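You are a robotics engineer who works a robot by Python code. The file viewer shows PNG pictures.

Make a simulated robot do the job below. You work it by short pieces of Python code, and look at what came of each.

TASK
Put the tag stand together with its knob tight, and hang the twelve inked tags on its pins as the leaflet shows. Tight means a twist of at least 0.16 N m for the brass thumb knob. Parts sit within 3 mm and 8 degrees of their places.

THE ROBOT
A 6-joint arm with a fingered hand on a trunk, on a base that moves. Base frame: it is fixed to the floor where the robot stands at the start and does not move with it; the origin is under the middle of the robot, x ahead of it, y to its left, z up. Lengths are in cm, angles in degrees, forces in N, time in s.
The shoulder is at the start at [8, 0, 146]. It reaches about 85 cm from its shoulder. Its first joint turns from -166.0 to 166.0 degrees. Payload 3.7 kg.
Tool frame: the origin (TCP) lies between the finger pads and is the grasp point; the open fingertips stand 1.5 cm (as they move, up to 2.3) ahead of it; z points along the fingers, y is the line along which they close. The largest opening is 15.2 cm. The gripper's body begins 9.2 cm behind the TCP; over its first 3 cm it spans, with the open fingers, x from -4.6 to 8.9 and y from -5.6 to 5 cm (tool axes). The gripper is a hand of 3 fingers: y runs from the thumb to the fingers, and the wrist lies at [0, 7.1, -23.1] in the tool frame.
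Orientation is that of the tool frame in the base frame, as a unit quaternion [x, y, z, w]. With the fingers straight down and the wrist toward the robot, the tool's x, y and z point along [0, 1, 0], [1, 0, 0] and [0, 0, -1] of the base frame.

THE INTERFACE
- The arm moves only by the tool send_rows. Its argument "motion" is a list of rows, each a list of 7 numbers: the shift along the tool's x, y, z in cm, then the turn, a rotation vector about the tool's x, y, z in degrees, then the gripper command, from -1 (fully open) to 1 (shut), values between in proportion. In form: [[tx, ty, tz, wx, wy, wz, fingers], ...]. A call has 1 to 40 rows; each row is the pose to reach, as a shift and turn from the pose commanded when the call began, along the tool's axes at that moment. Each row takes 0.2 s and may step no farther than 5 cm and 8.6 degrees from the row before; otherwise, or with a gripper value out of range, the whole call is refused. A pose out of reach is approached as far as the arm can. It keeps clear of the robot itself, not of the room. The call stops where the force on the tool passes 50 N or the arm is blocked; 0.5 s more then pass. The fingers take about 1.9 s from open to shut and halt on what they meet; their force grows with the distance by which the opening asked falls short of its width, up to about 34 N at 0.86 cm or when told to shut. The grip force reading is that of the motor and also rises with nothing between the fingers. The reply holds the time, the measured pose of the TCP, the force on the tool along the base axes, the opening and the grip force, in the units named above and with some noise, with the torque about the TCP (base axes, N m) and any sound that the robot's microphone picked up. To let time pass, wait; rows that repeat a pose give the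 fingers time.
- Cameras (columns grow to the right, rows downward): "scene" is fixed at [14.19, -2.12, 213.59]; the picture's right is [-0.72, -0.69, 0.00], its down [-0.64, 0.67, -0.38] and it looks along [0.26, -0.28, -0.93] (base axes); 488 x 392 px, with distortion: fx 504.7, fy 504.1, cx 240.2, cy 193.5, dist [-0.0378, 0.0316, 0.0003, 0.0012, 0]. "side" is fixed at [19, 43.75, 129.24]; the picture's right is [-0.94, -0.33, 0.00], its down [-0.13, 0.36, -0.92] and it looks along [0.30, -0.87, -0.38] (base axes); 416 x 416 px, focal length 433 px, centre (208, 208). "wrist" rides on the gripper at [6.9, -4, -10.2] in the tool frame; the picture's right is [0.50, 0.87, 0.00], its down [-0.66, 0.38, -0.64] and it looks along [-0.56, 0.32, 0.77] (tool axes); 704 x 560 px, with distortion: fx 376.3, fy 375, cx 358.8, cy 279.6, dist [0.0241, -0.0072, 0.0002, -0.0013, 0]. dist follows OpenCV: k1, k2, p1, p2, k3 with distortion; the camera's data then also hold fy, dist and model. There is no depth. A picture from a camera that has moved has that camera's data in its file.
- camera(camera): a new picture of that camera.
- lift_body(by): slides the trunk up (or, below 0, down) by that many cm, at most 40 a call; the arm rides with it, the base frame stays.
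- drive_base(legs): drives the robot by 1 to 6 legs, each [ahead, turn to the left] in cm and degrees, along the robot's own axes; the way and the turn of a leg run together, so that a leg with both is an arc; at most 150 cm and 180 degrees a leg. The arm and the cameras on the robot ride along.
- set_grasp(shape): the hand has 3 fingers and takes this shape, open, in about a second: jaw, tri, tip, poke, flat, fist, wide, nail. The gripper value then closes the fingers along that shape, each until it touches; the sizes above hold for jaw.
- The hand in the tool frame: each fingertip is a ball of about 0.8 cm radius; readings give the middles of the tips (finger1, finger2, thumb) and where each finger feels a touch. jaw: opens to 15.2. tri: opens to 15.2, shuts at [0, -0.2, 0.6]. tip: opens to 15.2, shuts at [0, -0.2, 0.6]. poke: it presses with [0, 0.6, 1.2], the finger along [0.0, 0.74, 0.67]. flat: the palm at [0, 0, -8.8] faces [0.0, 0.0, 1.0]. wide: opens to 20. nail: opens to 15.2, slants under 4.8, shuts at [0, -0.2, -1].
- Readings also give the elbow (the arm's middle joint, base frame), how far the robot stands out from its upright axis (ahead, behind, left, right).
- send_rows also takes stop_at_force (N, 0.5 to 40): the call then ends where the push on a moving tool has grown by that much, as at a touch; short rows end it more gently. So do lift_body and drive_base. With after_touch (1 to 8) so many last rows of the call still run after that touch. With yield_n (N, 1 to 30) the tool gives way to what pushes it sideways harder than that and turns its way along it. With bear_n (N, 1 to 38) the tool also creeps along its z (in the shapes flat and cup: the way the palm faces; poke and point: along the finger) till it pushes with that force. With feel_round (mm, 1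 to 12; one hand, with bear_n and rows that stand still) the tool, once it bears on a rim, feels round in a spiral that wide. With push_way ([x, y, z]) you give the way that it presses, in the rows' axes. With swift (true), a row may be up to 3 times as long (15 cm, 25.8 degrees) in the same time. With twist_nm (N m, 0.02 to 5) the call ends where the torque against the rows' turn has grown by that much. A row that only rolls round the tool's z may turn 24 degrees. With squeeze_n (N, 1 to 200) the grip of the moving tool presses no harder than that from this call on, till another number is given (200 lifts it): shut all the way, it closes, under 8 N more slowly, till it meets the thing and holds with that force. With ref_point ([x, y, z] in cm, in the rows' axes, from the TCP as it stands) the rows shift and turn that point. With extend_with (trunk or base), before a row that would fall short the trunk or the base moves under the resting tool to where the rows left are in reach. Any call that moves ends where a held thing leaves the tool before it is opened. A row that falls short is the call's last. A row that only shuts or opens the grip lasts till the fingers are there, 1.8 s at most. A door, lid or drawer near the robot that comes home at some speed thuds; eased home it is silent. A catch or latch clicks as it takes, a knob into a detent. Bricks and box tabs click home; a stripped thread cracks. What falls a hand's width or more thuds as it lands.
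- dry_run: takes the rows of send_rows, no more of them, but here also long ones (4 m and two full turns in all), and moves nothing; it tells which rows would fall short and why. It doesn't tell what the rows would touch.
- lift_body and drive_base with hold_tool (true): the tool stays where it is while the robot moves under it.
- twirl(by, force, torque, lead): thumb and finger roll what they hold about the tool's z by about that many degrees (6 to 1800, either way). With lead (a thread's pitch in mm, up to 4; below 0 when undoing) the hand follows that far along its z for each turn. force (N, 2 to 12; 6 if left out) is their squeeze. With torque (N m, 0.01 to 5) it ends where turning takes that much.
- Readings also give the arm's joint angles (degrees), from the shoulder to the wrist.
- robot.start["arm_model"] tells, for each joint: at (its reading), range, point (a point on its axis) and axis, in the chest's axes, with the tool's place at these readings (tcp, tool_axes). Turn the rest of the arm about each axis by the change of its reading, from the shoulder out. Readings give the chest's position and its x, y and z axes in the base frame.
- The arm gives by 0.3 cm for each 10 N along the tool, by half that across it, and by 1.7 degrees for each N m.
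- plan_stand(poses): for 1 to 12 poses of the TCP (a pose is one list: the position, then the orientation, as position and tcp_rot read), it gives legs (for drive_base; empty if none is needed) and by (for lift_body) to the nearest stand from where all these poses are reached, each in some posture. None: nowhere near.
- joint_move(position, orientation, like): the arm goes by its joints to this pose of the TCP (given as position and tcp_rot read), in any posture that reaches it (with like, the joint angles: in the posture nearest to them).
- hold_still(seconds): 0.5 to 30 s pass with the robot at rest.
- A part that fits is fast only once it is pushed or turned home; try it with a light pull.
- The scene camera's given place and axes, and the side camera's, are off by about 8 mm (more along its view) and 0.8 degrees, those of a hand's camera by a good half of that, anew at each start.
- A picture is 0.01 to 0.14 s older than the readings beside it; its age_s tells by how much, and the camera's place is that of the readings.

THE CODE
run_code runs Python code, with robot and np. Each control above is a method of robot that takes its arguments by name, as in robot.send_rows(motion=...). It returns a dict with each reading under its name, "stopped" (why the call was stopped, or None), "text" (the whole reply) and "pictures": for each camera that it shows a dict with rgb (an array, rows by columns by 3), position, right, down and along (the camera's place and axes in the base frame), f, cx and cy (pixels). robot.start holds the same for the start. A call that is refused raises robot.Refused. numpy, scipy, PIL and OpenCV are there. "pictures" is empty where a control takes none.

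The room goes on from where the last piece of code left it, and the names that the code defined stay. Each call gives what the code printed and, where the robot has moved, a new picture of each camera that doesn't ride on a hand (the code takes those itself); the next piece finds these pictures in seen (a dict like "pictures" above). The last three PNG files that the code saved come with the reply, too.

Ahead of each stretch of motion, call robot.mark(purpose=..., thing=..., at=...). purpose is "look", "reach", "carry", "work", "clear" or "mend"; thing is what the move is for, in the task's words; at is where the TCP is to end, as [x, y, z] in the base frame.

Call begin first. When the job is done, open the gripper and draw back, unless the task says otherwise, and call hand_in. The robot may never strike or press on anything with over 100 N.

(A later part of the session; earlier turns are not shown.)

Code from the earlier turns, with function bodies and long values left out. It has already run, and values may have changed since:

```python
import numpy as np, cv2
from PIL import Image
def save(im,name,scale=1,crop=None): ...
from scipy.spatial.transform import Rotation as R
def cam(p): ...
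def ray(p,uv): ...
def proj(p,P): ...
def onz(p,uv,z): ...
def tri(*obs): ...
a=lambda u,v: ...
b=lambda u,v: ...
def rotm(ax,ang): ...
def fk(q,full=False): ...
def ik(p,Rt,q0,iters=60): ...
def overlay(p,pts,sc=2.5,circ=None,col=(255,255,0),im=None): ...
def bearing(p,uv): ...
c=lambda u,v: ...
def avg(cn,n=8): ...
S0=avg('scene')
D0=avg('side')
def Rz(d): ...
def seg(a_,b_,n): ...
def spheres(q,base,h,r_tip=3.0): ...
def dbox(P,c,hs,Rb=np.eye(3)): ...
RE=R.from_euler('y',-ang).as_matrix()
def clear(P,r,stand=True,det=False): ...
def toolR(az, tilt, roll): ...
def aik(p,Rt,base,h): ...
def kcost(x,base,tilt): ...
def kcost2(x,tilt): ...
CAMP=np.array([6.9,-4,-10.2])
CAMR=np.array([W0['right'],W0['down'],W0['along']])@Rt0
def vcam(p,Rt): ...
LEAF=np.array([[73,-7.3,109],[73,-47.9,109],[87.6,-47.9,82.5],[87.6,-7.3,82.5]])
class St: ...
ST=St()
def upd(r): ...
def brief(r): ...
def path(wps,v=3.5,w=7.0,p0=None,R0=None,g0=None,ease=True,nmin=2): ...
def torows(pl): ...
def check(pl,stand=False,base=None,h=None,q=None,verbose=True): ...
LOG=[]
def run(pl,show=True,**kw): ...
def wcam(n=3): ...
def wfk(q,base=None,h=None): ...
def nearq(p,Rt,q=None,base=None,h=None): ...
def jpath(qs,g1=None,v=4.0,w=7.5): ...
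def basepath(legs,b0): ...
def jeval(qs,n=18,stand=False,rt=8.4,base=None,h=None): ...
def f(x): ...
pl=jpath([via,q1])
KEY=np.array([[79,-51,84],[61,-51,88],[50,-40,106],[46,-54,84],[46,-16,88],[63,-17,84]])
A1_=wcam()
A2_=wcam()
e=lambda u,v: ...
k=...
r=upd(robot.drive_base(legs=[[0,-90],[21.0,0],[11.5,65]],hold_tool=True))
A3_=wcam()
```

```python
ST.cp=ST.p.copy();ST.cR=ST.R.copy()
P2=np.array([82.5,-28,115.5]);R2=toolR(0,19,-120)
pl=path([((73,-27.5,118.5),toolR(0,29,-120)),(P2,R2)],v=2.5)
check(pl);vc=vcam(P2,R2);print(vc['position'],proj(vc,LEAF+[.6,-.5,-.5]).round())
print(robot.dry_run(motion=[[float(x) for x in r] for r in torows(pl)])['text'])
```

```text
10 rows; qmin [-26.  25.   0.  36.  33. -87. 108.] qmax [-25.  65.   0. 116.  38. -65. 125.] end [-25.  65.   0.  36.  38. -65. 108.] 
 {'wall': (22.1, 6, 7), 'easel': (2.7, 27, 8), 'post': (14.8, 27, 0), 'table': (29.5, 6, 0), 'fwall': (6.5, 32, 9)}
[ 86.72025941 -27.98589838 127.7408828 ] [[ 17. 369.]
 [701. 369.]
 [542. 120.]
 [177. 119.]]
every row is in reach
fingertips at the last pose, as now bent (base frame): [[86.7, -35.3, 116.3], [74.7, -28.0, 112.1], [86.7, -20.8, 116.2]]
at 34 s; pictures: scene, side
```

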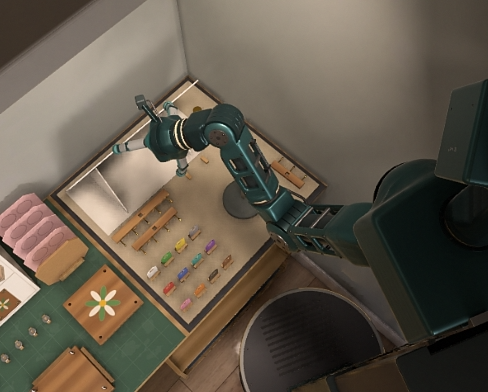

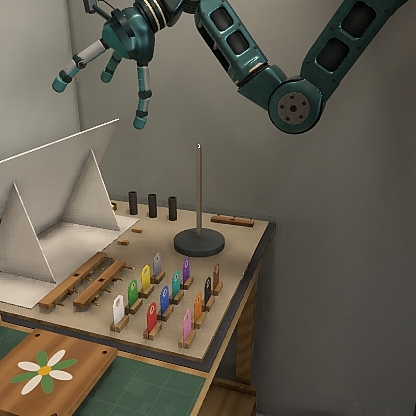

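```python
P2=np.array([84.3,-28,115.3]);R2=toolR(0,20,-120)
pl=path([((74,-27.5,118.5),toolR(0,29,-120)),(P2,R2)],v=2.5)
check(pl)
robot.mark(purpose='look',thing='leaflet',at=list(P2))
run(pl);L1=wcam(8);save(L1['rgb'],'w1.png',2)
def rect(p,O,U,V,wu,hv,res=30):
    uu,vv=np.meshgrid(np.arange(int(wu*res))/res,np.arange(int(hv*res))/res)
    P=np.array(O)+uu[...,None]*np.array(U)+vv[...,None]*np.array(V)
    uv=proj(p,P.reshape(-1,3)).reshape(*uu.shape,2).astype(np.float32)
    return cv2.remap(p['rgb'],uv[...,0],uv[...,1],cv2.INTER_CUBIC)
V=np.array([14.6,0,-26.5]);V/=np.linalg.norm(V)
Image.fromarray(rect(L1,np.array([73.6,-50,108.5])-V*2,[0,1,0],V,45,35,32)).save('w2.png')
```

```text
row 10 no IK [ 84.3 -28.  115.3]
11 rows; qmin [-26.  25.   0.  30.  33. -86. 105.] qmax [-25.  67.   0. 116.  40. -61. 125.] end [-25.  67.   0.  30.  40. -61. 105.] 
 {'wall': (22.1, 6, 8), 'easel': (3.1, 27, 8), 'post': (14.8, 27, 0), 'table': (29.4, 6, 0), 'fwall': (5.4, 32, 9)}
{'stopped': None, 'time_s': 37.0, 'position': [83.99, -28.19, 115.64], 'contact_force': [0.3, 0.1, 1.0], 'moment': [0.01, 0.02, 0.0], 'opening': 15.2, 'grasp_force': 0.1, 'fingertips': [[7.33, 4.19, 0.56], [-7.25, 4.19, 0.56], [-0.09, -8.39, 0.67]], 'joint angles': [-25.4, 72.2, 0.0, 19.0, 42.2, -56.4, 100.0], 'chest position': [5.66, -30.31, 145.95]}
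    out of reach, approached as far as the arm can: row 11 (row 11: the arm is stretched; short by 0.4 cm and 0.0 degrees)
    joints allow a turn about the tool's z of: [50.0, 0.0]
  err [-0.31 -0.19  0.34] [-0.03 -0.63 -0.06]
at 37 s; pictures: scene, side, w1.png, w2.png
```

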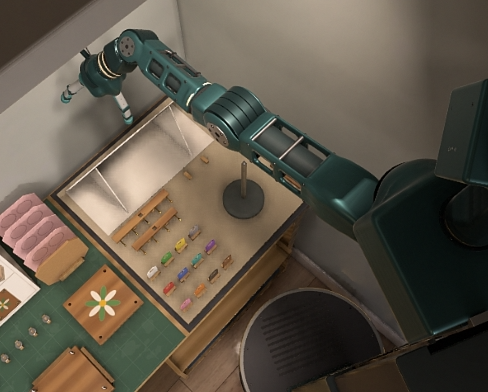

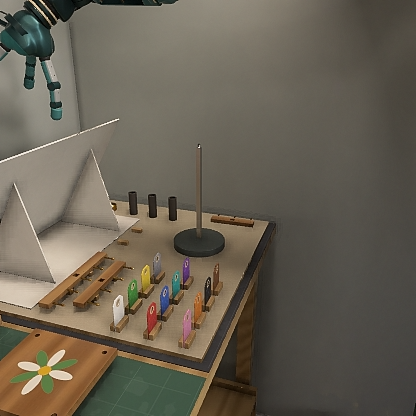

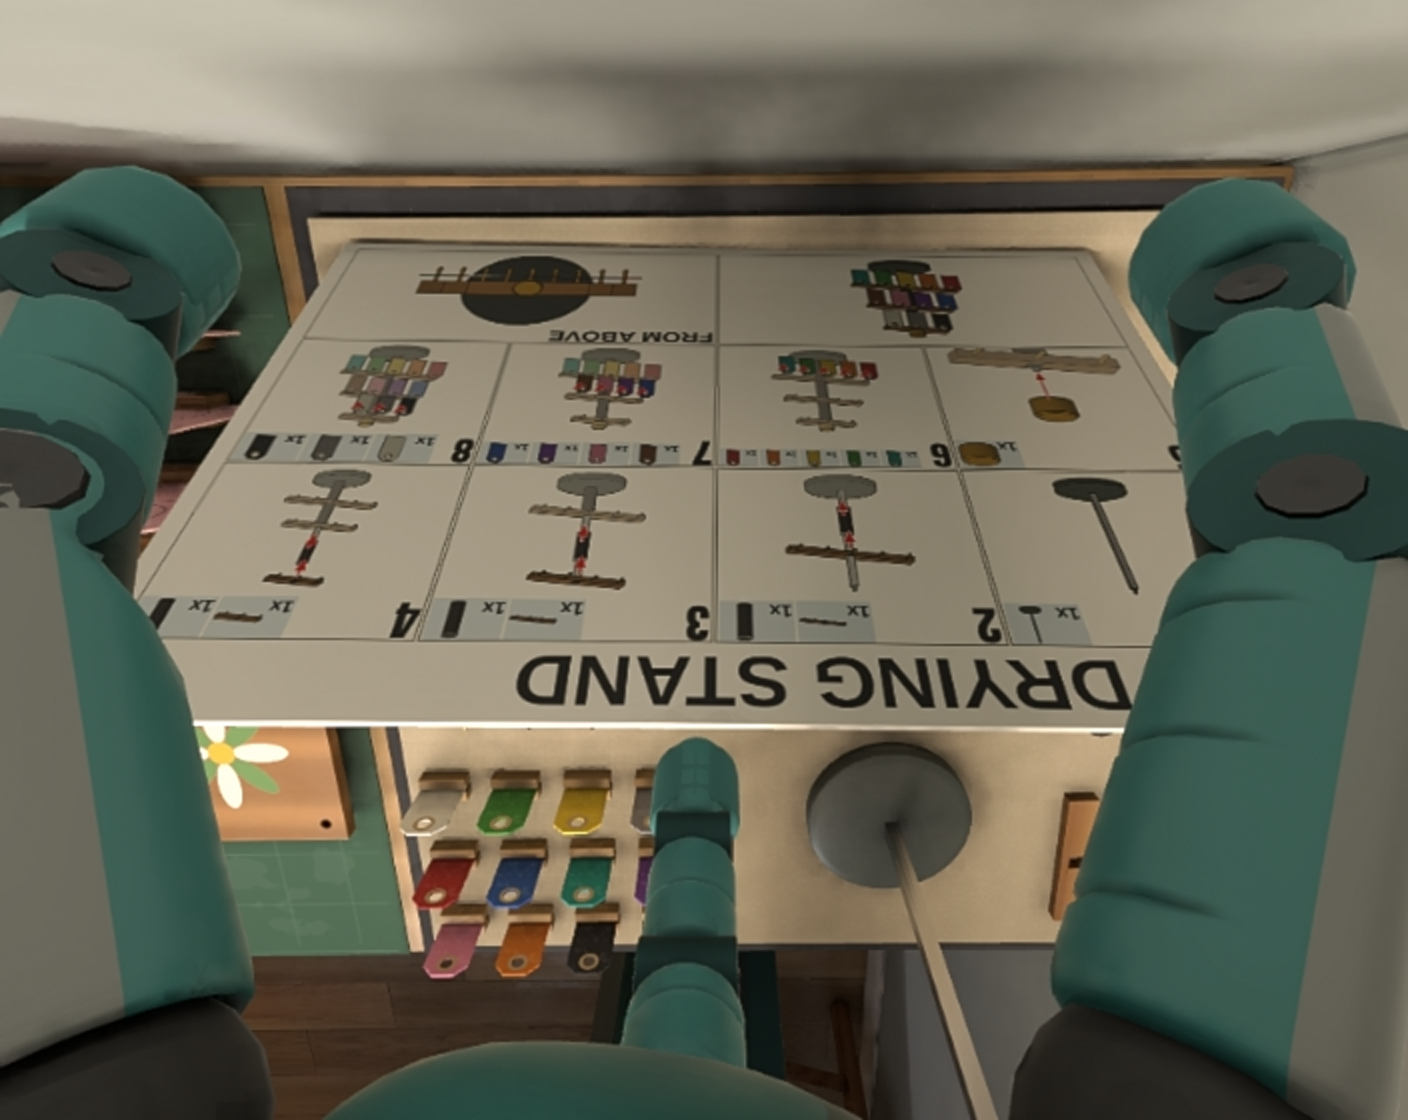

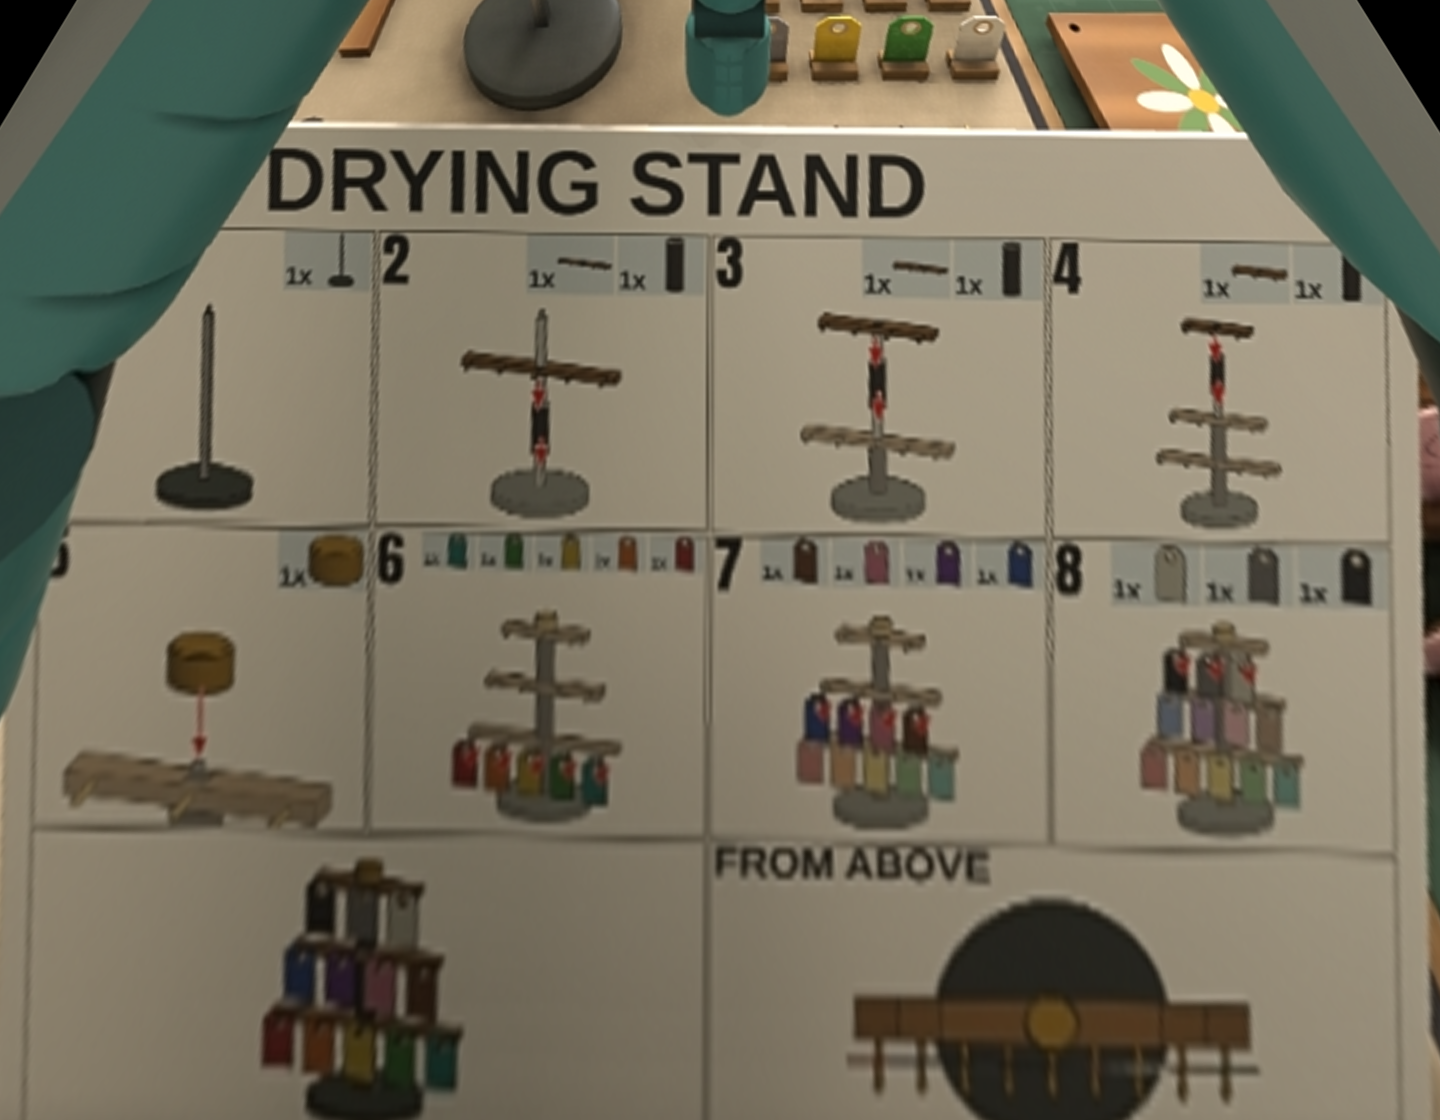

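```python
ST.cp=ST.p.copy();ST.cR=ST.R.copy()
O=np.array([73.6,-50,108.5])-V*2
def br(im,k=1.5): return np.clip(im.astype(float)*k,0,255).astype(np.uint8)
Image.fromarray(br(rect(L1,O+V*16+[0,11,0],[0,1,0],V,33.5,11,45))).save('w1.png')
Image.fromarray(br(rect(L1,O+V*26+[0,5,0],[0,1,0],V,37,12,40))).save('w2.png')
Image.fromarray(br(rect(L1,O+V*7+[0,11,0],[0,1,0],V,33.5,10,45))).save('w3.png')
```

```text
at 37 s; pictures: w1.png, w2.png, w3.png
```

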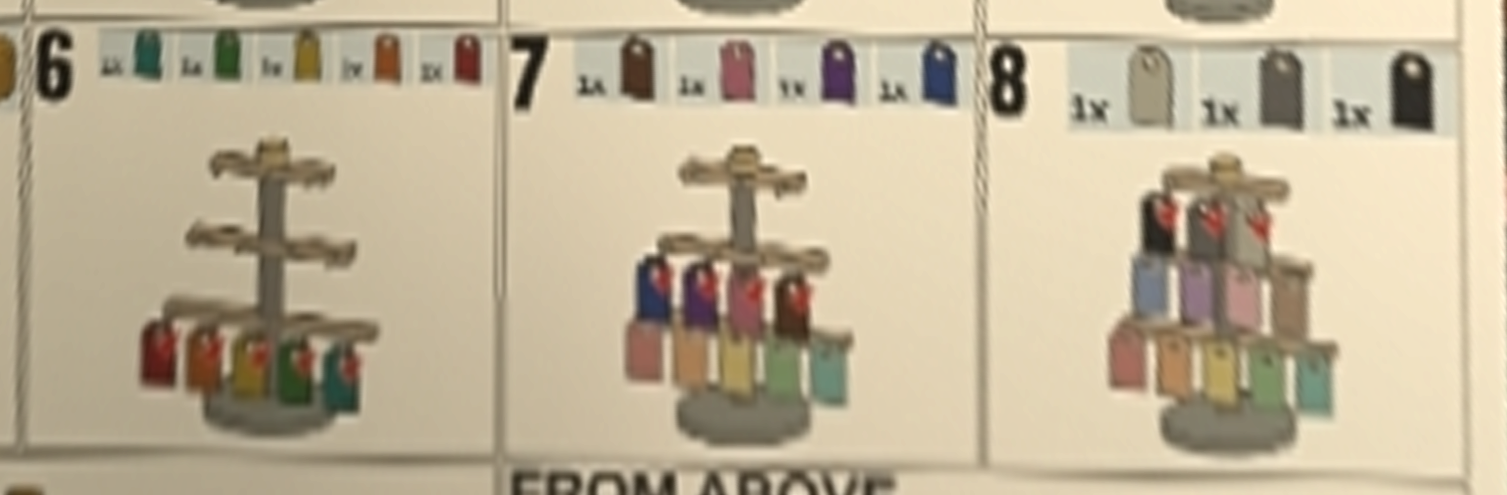

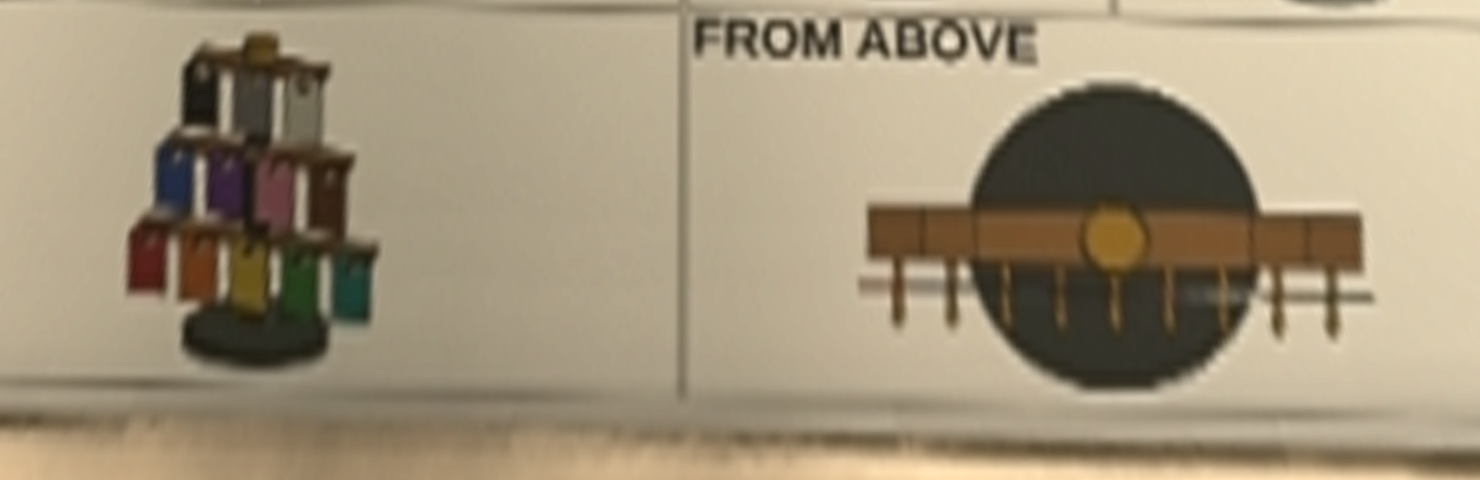

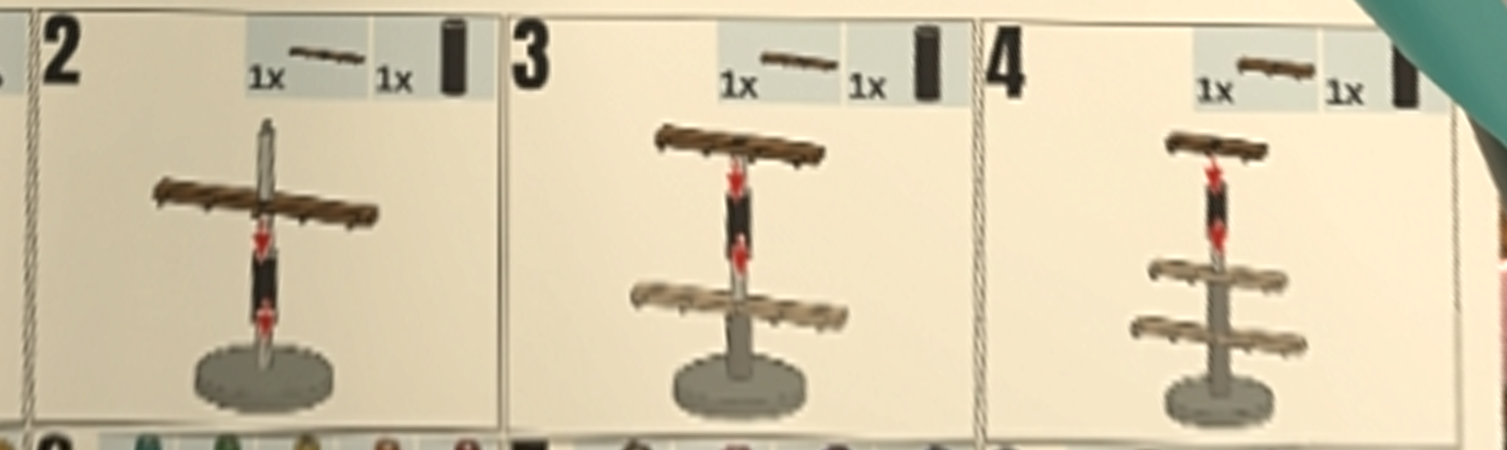

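```python
for p in LOG:
    M=np.array([p['right'],p['down'],p['along']])
    print((p['tR'].T@(p['position']-p['tp'])).round(3),np.degrees(R.from_matrix((M@p['tR']).T@CAMR).as_rotvec()).round(2))
pp,RR=wfk(ST.q);print(pp-ST.p,np.degrees(R.from_matrix(RR@ST.R.T).as_rotvec()))
print(ST.r['text'])
print({k:v for k,v in ST.r.items() if k not in('text','pictures')})
def zoom(p,box,sc,name,pts=None,grid=10,gain=1.0):
    x0,y0,x1,y1=box
    im=cv2.resize(br(p['rgb'][y0:y1,x0:x1],gain),None,fx=sc,fy=sc,interpolation=cv2.INTER_CUBIC)
    if pts is not None:
        for u in np.atleast_2d(pts):
            if np.abs(u).max()<5000: cv2.drawMarker(im,(int(round((u[0]-x0+.5)*sc-.5)),int(round((u[1]-y0+.5)*sc-.5))),(255,0,255),cv2.MARKER_CROSS,7,1)
    if grid:
        for u in range((x0//grid+1)*grid,x1,grid):
            X=int((u-x0+.5)*sc);cv2.line(im,(X,0),(X,6),(0,255,255),1)
            if u%(2*grid)==0: cv2.putText(im,str(u),(X-12,18),0,0.38,(0,255,255),1)
        for v in range((y0//grid+1)*grid,y1,grid):
            Y=int((v-y0+.5)*sc);cv2.line(im,(0,Y),(6,Y),(0,255,255),1)
            if v%(2*grid)==0: cv2.putText(im,str(v),(8,Y+4),0,0.38,(0,255,255),1)
    if name: Image.fromarray(im).save(name)
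    return im
zoom(A3_,(180,180,400,440),5,'w1.png');zoom(A3_,(400,70,620,440),3,'w2.png');zoom(L1,(190,360,560,500),4,'w3.png');
```

```text
[  6.899  -4.087 -10.225] [-0.04  0.12  0.08]
[  6.915  -3.992 -10.255] [-0.13  0.07  0.04]
[  6.91   -4.05  -10.228] [-0.07  0.07  0.16]
[  6.793  -4.138 -10.139] [-0.08 -0.14  0.11]
[ 0.101257    0.10487579 -0.11311626] [-0.03403808  0.11262847  0.01390193]
time_s: 37.0
position: [83.99, -28.19, 115.64]
tcp_rot: [0.95, -0.255, 0.173, -0.046]
contact_force: [0.3, 0.1, 1.0]
moment: [0.01, 0.02, 0.0]
opening: 15.2
grasp_force: 0.1
shape: jaw
fingertips: [[7.33, 4.19, 0.56], [-7.25, 4.19, 0.56], [-0.09, -8.39, 0.67]]
joint angles: [-25.4, 72.2, 0.0, 19.0, 42.2, -56.4, 100.0]
elbow: [46.09, -34.07, 139.03]
out of reach, approached as far as the arm can: row 11 (row 11: the arm is stretched; short by 0.4 cm and 0.0 degrees)
joints allow a turn about the tool's z of: [50.0, 0.0]
trunk travel left (down, up): [-82.1, 1.9]
robot x, y, heading: [5.78, -30.23, -25.8]
stands out: [77.9, 26.8, 45.6, 30.4]
chest position: [5.66, -30.31, 145.95]
chest axes: [[0.9005, -0.435, 0.0001], [0.435, 0.9005, 0.0], [-0.0001, 0.0001, 1.0]]
{'stopped': None, 'time_s': 37.0, 'position': [83.99, -28.19, 115.64], 'tcp_rot': [0.95, -0.255, 0.173, -0.046], 'contact_force': [0.3, 0.1, 1.0], 'moment': [0.01, 0.02, 0.0], 'opening': 15.2, 'grasp_force': 0.1, 'shape': 'jaw', 'fingertips': [[7.33, 4.19, 0.56], [-7.25, 4.19, 0.56], [-0.09, -8.39, 0.67]], 'joint angles': [-25.4, 72.2, 0.0, 19.0, 42.2, -56.4, 100.0], 'elbow': [46.09, -34.07, 139.03], 'out of reach, approached as far as the arm can': 'row 11 (row 11: the arm is stretched; short by 0.4 cm and 0.0 degrees)', "joints allow a turn about the tool's z of": [50.0, 0.0], 'trunk travel left (down, up)': [-82.1,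 1.9], 'robot x, y, heading': [5.78, -30.23, -25.8], 'stands out': [77.9, 26.8, 45.6, 30.4], 'chest position': [5.66, -30.31, 145.95], 'chest axes': [[0.9005, -0.435, 0.0001], [0.435, 0.9005, 0.0], [-0.0001, 0.0001, 1.0]]}
at 37 s; pictures: w1.png, w2.png, w3.png
```

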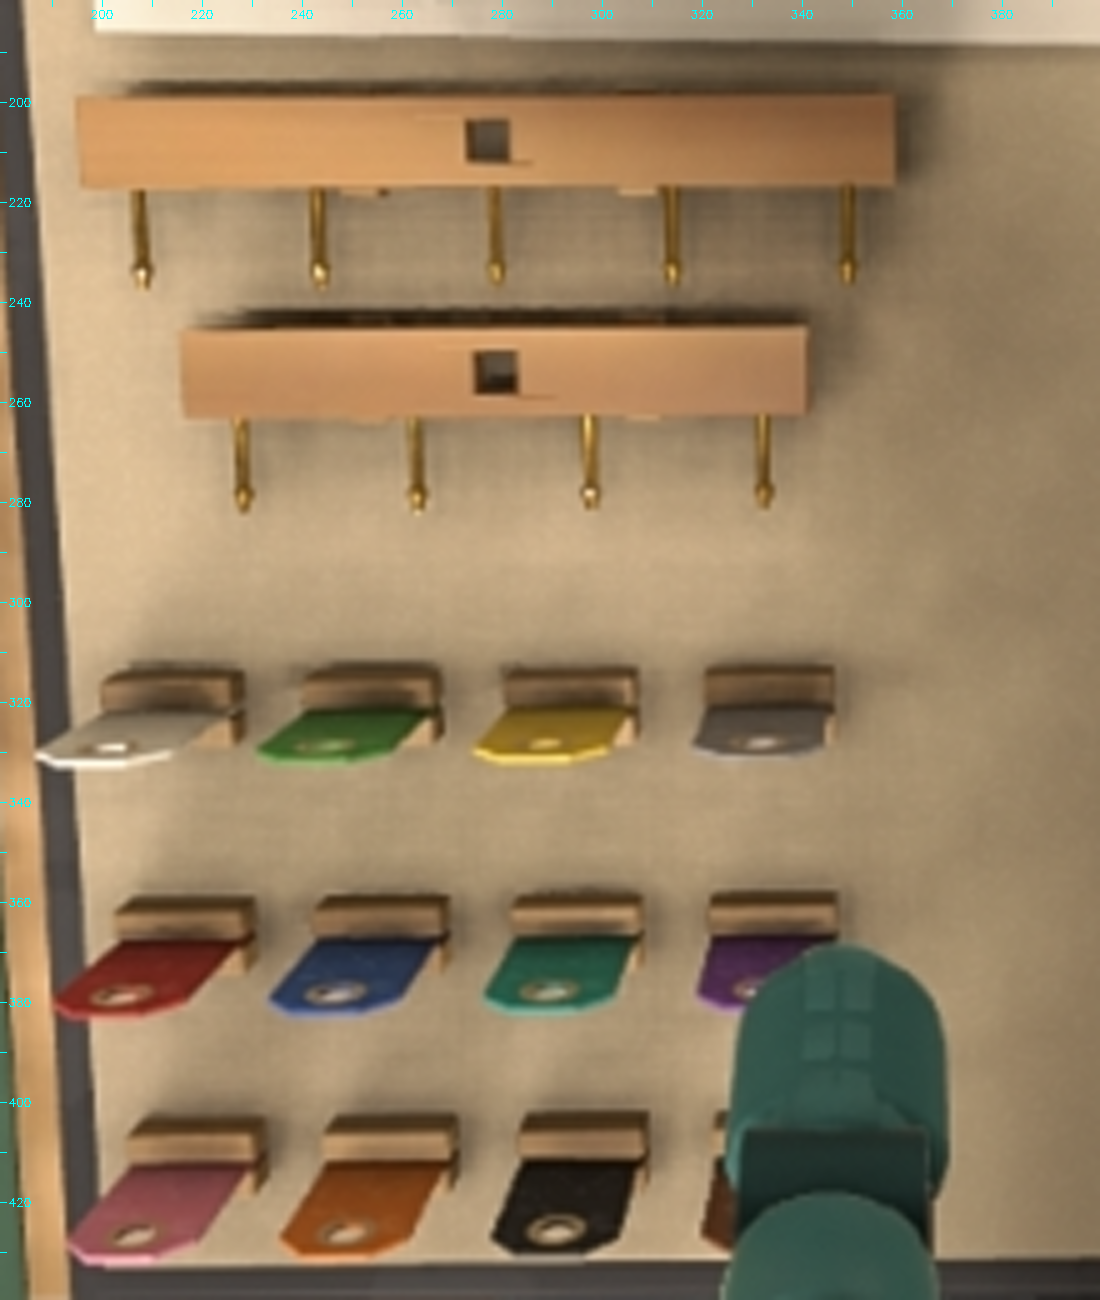

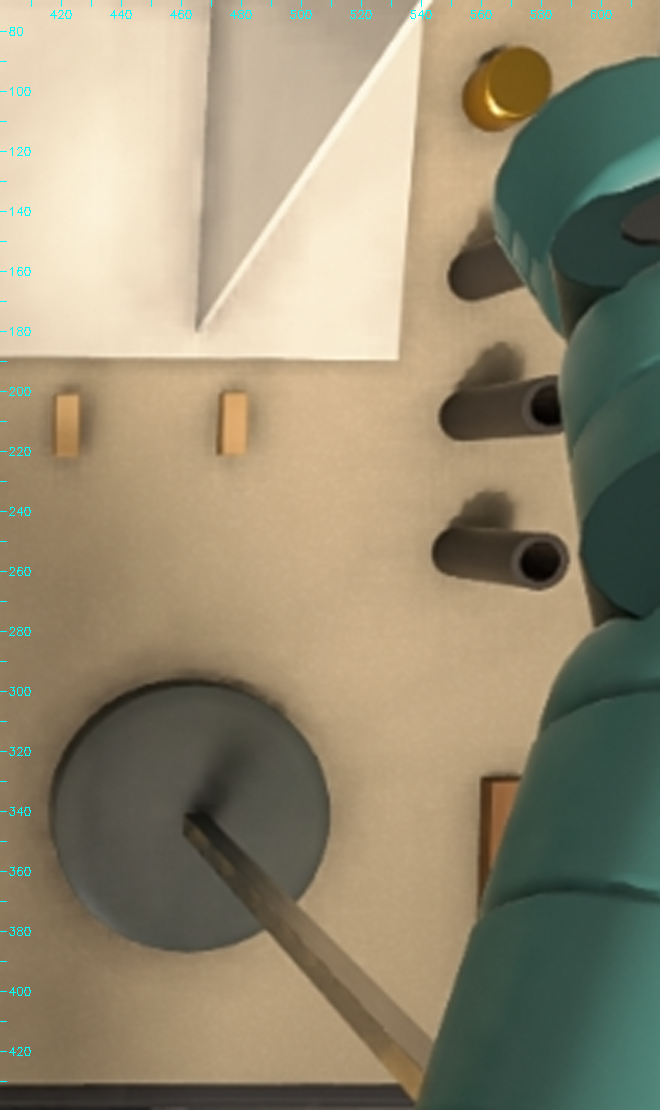

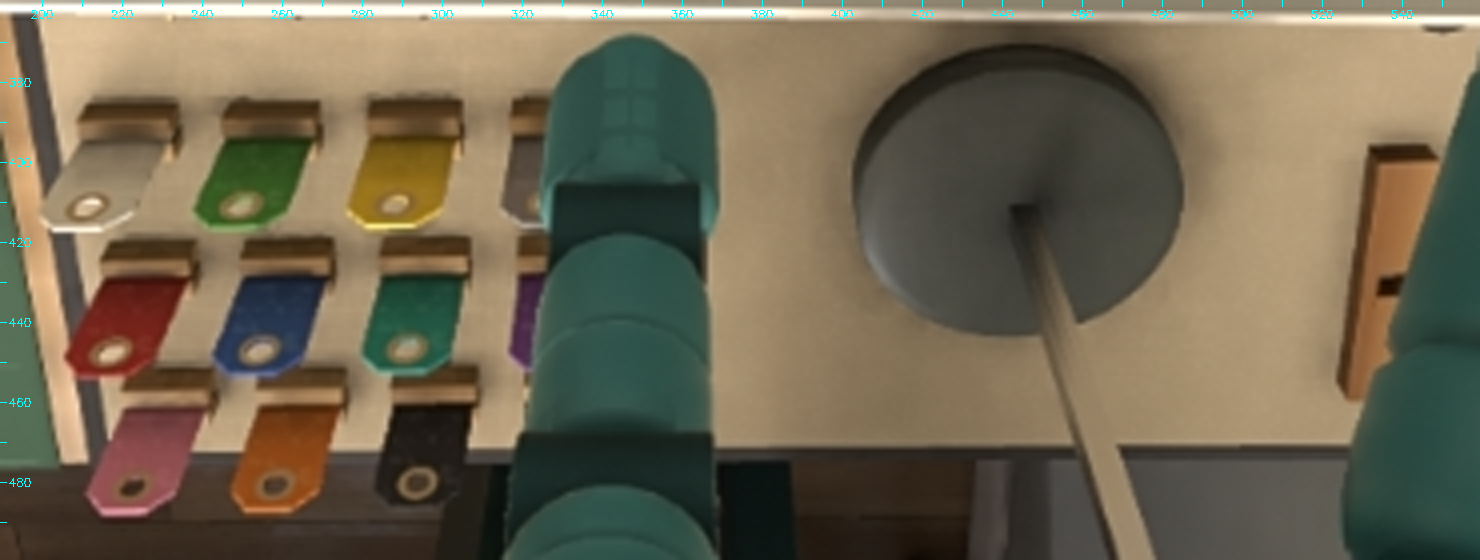

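```python
def clear(P,r,stand=True,det=False):
    d={'wall':P[:,1]+62.0,'easel':dbox(P,np.array([81.0,-28.0,95.1]),np.array([.2,20.6,15.2]),RE),
       'post':dbox(P,np.array([50.6,-40.8,94.5]),np.array([.55,.55,11.8])),
       'table':dbox(P,np.array([63.7,0,40.8]),np.array([28,62,40.8]))+0.3,
       'fwall':dbox(P,np.array([100,0,60]),np.array([6,100,60]))}
    n=3 if stand is True else int(stand)
    if n: d['bars']=np.minimum.reduce([dbox(P,np.array([49.3,-40.8,z]),np.array([2.4,l,.5])) for z,l in ((90.5,10.2),(97.6,7.9),(104.7,5.6))[:n]])
    if det: return {k:(round(float((v-r).min()),1),int((v-r).argmin())) for k,v in d.items()}
    return min((v-r).min() for v in d.values())
G=lambda op:1-2*op/15.2
P3=np.array([62,-50.5,107]);R3=toolR(0,0,200)
pl=path([((76,-33,118),toolR(0,22,232),G(10)),((64,-44,116),toolR(0,10,212),G(5.5)),(P3,R3,G(5))],v=3.5)
check(pl)
check(path([((62,-51.7,87),R3)],p0=P3,R0=R3,g0=G(5)),q=nearq(P3,R3))
for i in range(0,len(pl),2): print(i,proj(vcam(pl[i][0],pl[i][1]),KEY).round(0).tolist())
```

```text
14 rows; qmin [-25.  35.   0.  35.  27. -98. 107.] qmax [ -2.  65.   0. 101.  39. -63. 145.] end [ -2.  35.   0.  86.  27. -89. 143.] 
 {'wall': (4.3, 16, 13), 'easel': (3.8, 27, 0), 'post': (9.7, 27, 11), 'table': (24.4, 32, 13), 'fwall': (5.8, 32, 0)}
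8 rows; qmin [ -1.  31.   0.  39.  27. -88. 117.] qmax [ -0.  36.   0.  85.  36. -51. 142.] end [ -0.  36.   0.  39.  36. -51. 117.] 
 {'wall': (3.1, 16, 7), 'easel': (6.8, 15, 3), 'post': (7.7, 10, 7), 'table': (4.4, 32, 7), 'fwall': (23.7, 16, 0)}
0 [[552.0, 218.0], [545.0, 369.0], [495.0, 594.0], [538.0, 443.0], [271.0, 466.0], [275.0, 341.0]]
2 [[543.0, 177.0], [545.0, 332.0], [496.0, 548.0], [546.0, 413.0], [277.0, 443.0], [274.0, 318.0]]
4 [[525.0, 120.0], [540.0, 284.0], [489.0, 497.0], [551.0, 373.0], [278.0, 417.0], [265.0, 292.0]]
6 [[483.0, 18.0], [519.0, 203.0], [464.0, 422.0], [548.0, 299.0], [273.0, 374.0], [240.0, 252.0]]
8 [[407.0, -75.0], [476.0, 135.0], [420.0, 373.0], [531.0, 238.0], [260.0, 347.0], [206.0, 230.0]]
10 [[312.0, -132.0], [427.0, 103.0], [382.0, 376.0], [508.0, 204.0], [248.0, 349.0], [171.0, 239.0]]
12 [[199.0, -164.0], [382.0, 107.0], [356.0, 436.0], [493.0, 200.0], [236.0, 376.0], [137.0, 274.0]]
at 37 s; pictures: none, as the robot has not moved
```

```python
robot.mark(purpose='reach',thing='first sleeve',at=[62,-51.7,87])
run(pl[:8]);B1=wcam();save(B1['rgb'],'w1.png',2)
run(pl[8:]);B2=wcam();save(B2['rgb'],'w2.png',2);D1=avg('side');S1=avg('scene',4);zoom(D1,(70,40,290,260),5,'w3.png');
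```

```text
{'stopped': None, 'time_s': 39.1, 'position': [66.79, -40.15, 116.91], 'contact_force': [0.1, 0.7, 0.2], 'moment': [-0.01, 0.02, 0.0], 'opening': 6.22, 'grasp_force': 0.0, 'fingertips': [[3.05, 1.73, 0.44], [-2.94, 1.6, 0.42], [-0.01, -3.73, 0.43]], 'joint angles': [-12.1, 38.1, 0.0, 99.0, 32.7, -94.6, 140.3], 'chest position': [5.69, -30.26, 145.98]}
    joints allow a turn about the tool's z of: [30.0, -40.0]
  err [-0.02  0.23 -0.12] [-0.11  0.24 -0.15]
{'stopped': None, 'time_s': 41.1, 'position': [61.68, -50.44, 106.83], 'contact_force': [-0.2, 0.6, 0.3], 'moment': [0.01, 0.0, 0.03], 'opening': 4.98, 'grasp_force': 0.1, 'fingertips': [[2.96, 1.63, 0.57], [-2.9, 1.72, 0.58], [-0.03, -3.26, 0.58]], 'joint angles': [-1.5, 34.2, 0.0, 86.3, 26.6, -89.8, 143.0], 'chest position': [5.68, -30.28, 145.98]}
    joints allow a turn about the tool's z of: [30.0, -60.0]
  err [-0.32  0.06 -0.17] [-0.06  0.32  0.11]
at 41 s; pictures: scene, side, w1.png, w2.png, w3.png
```

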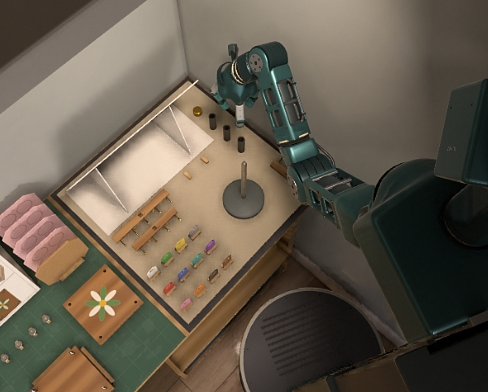

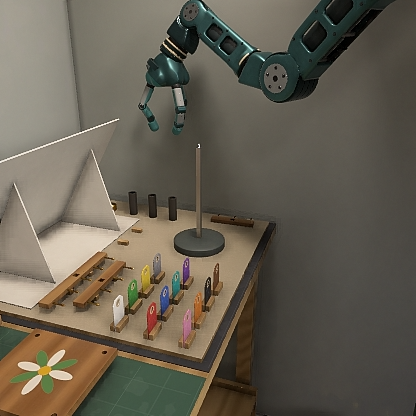

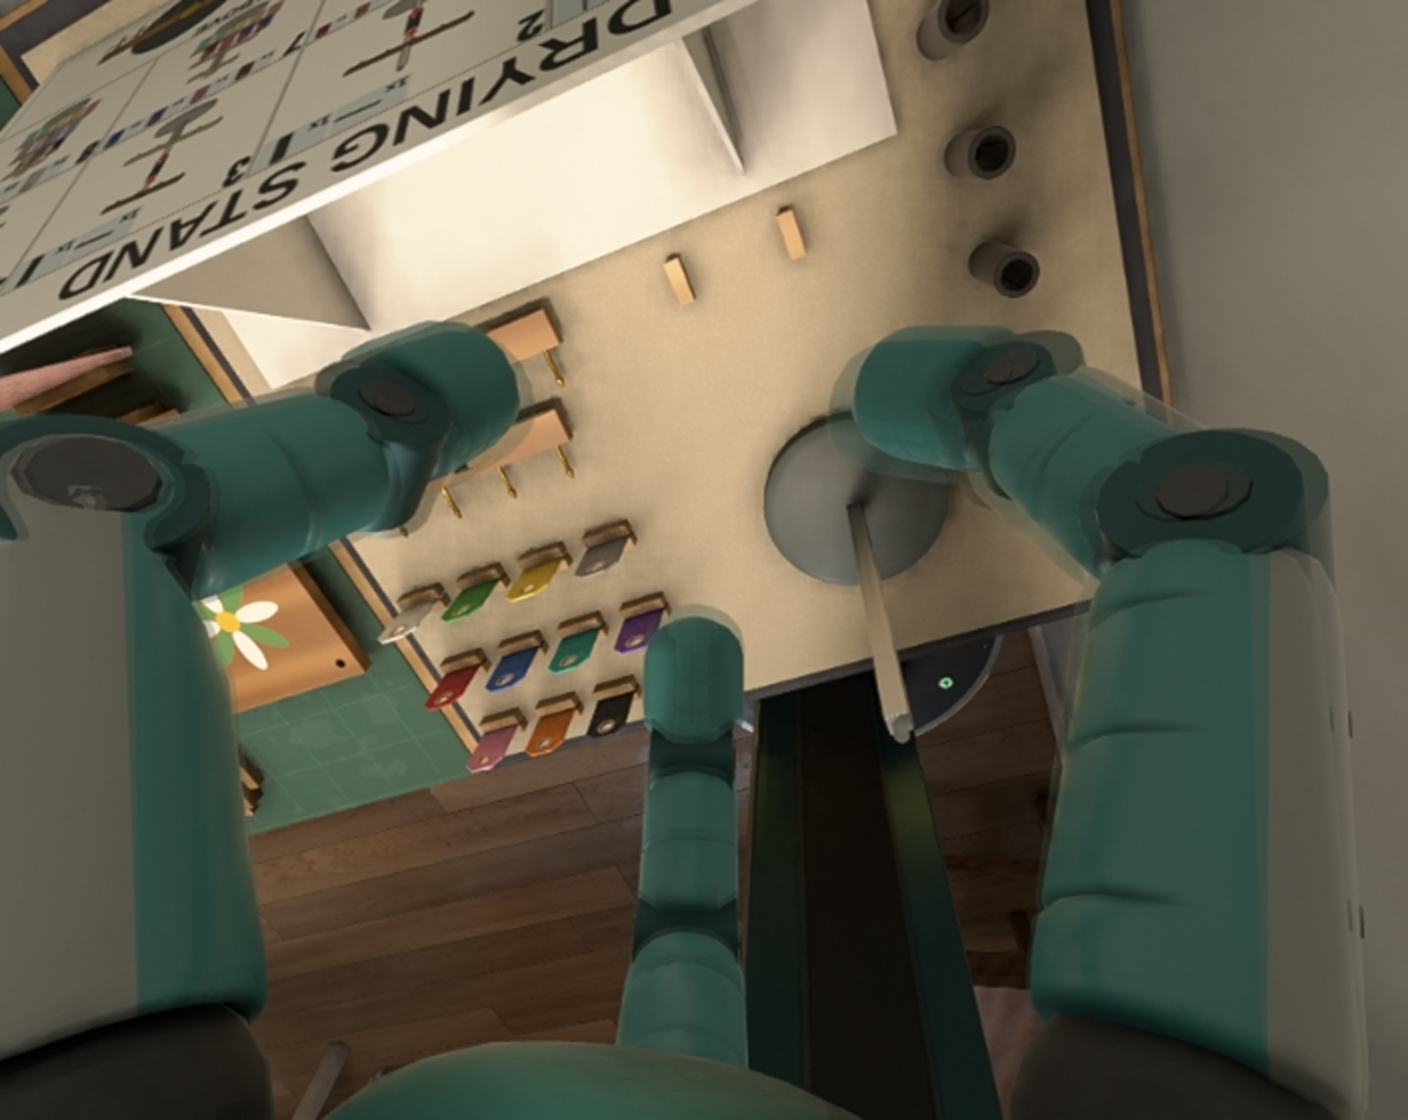

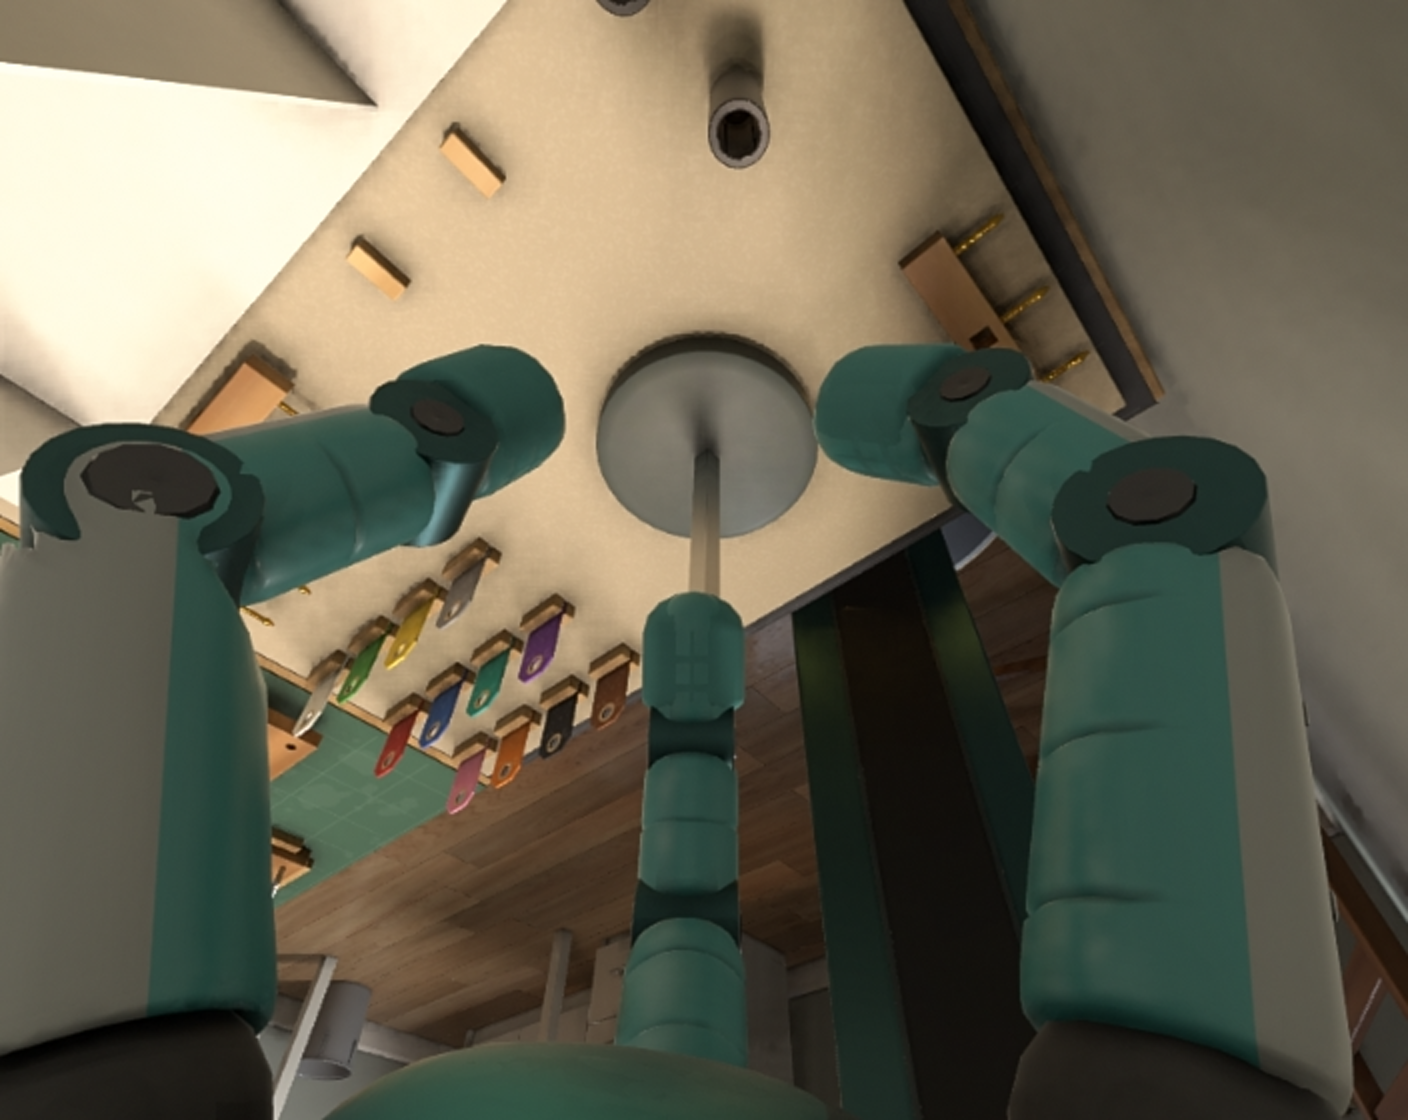

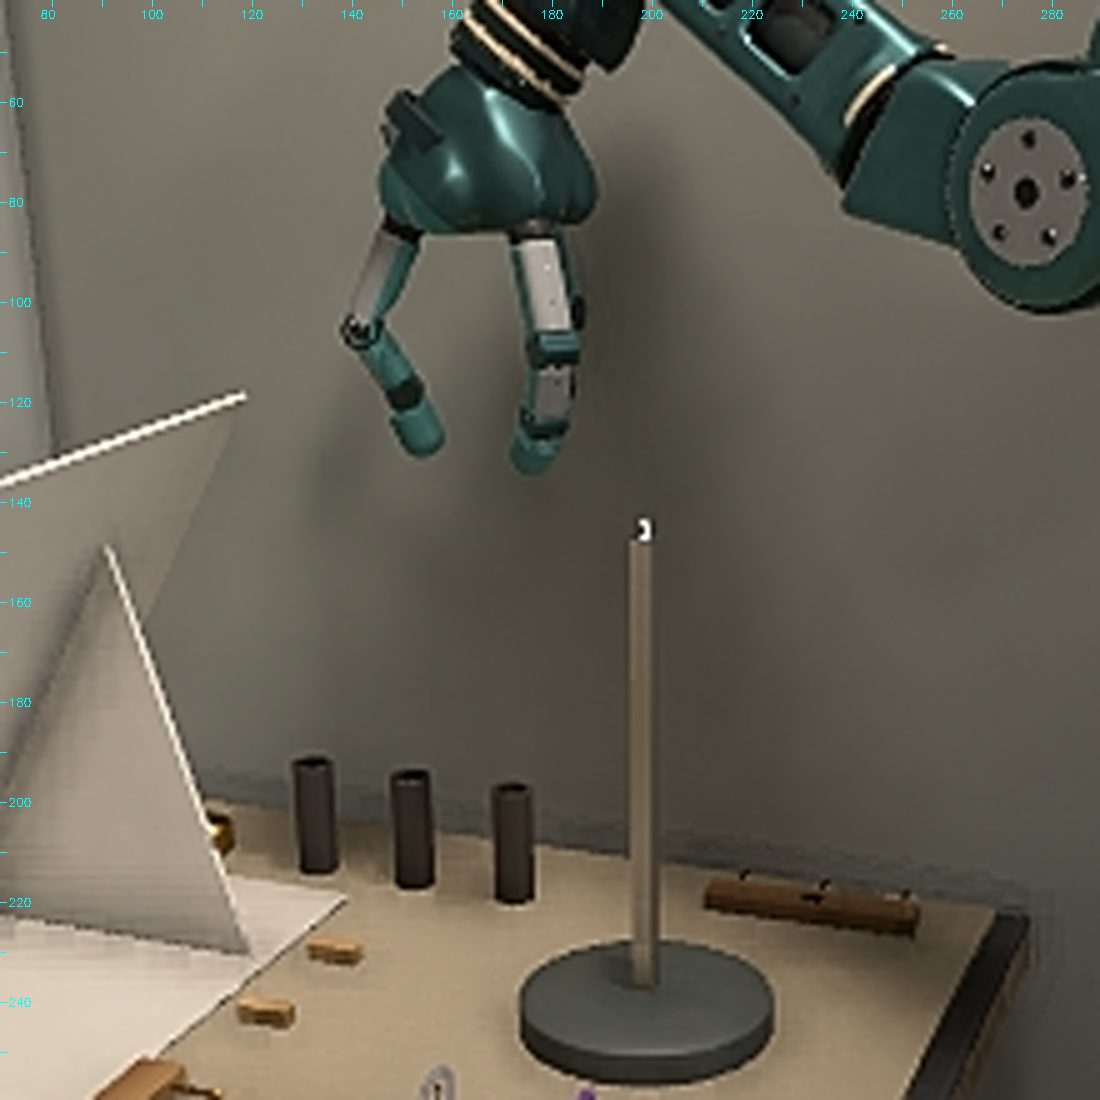

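```python
def campose(p):
    M=np.array([p['right'],p['down'],p['along']]);Rt=M.T@CAMR;U,_,Vt=np.linalg.svd(Rt);Rt=U@Vt
    return p['position']-Rt@CAMP,Rt
print(campose(B2)[0],wfk(ST.q)[0],ST.p)
B1s=B1
zoom(B1,(320,0,560,160),6,'w1.png');zoom(B1,(100,250,470,400),4,'w2.png');zoom(B2,(160,30,560,200),3.7,'w3.png');
```

```text
[ 61.6306495  -50.4608779  106.89933492] [ 61.7454413  -50.41541679 106.89839309] [ 61.68 -50.44 106.83]
at 41 s; pictures: w1.png, w2.png, w3.png
```

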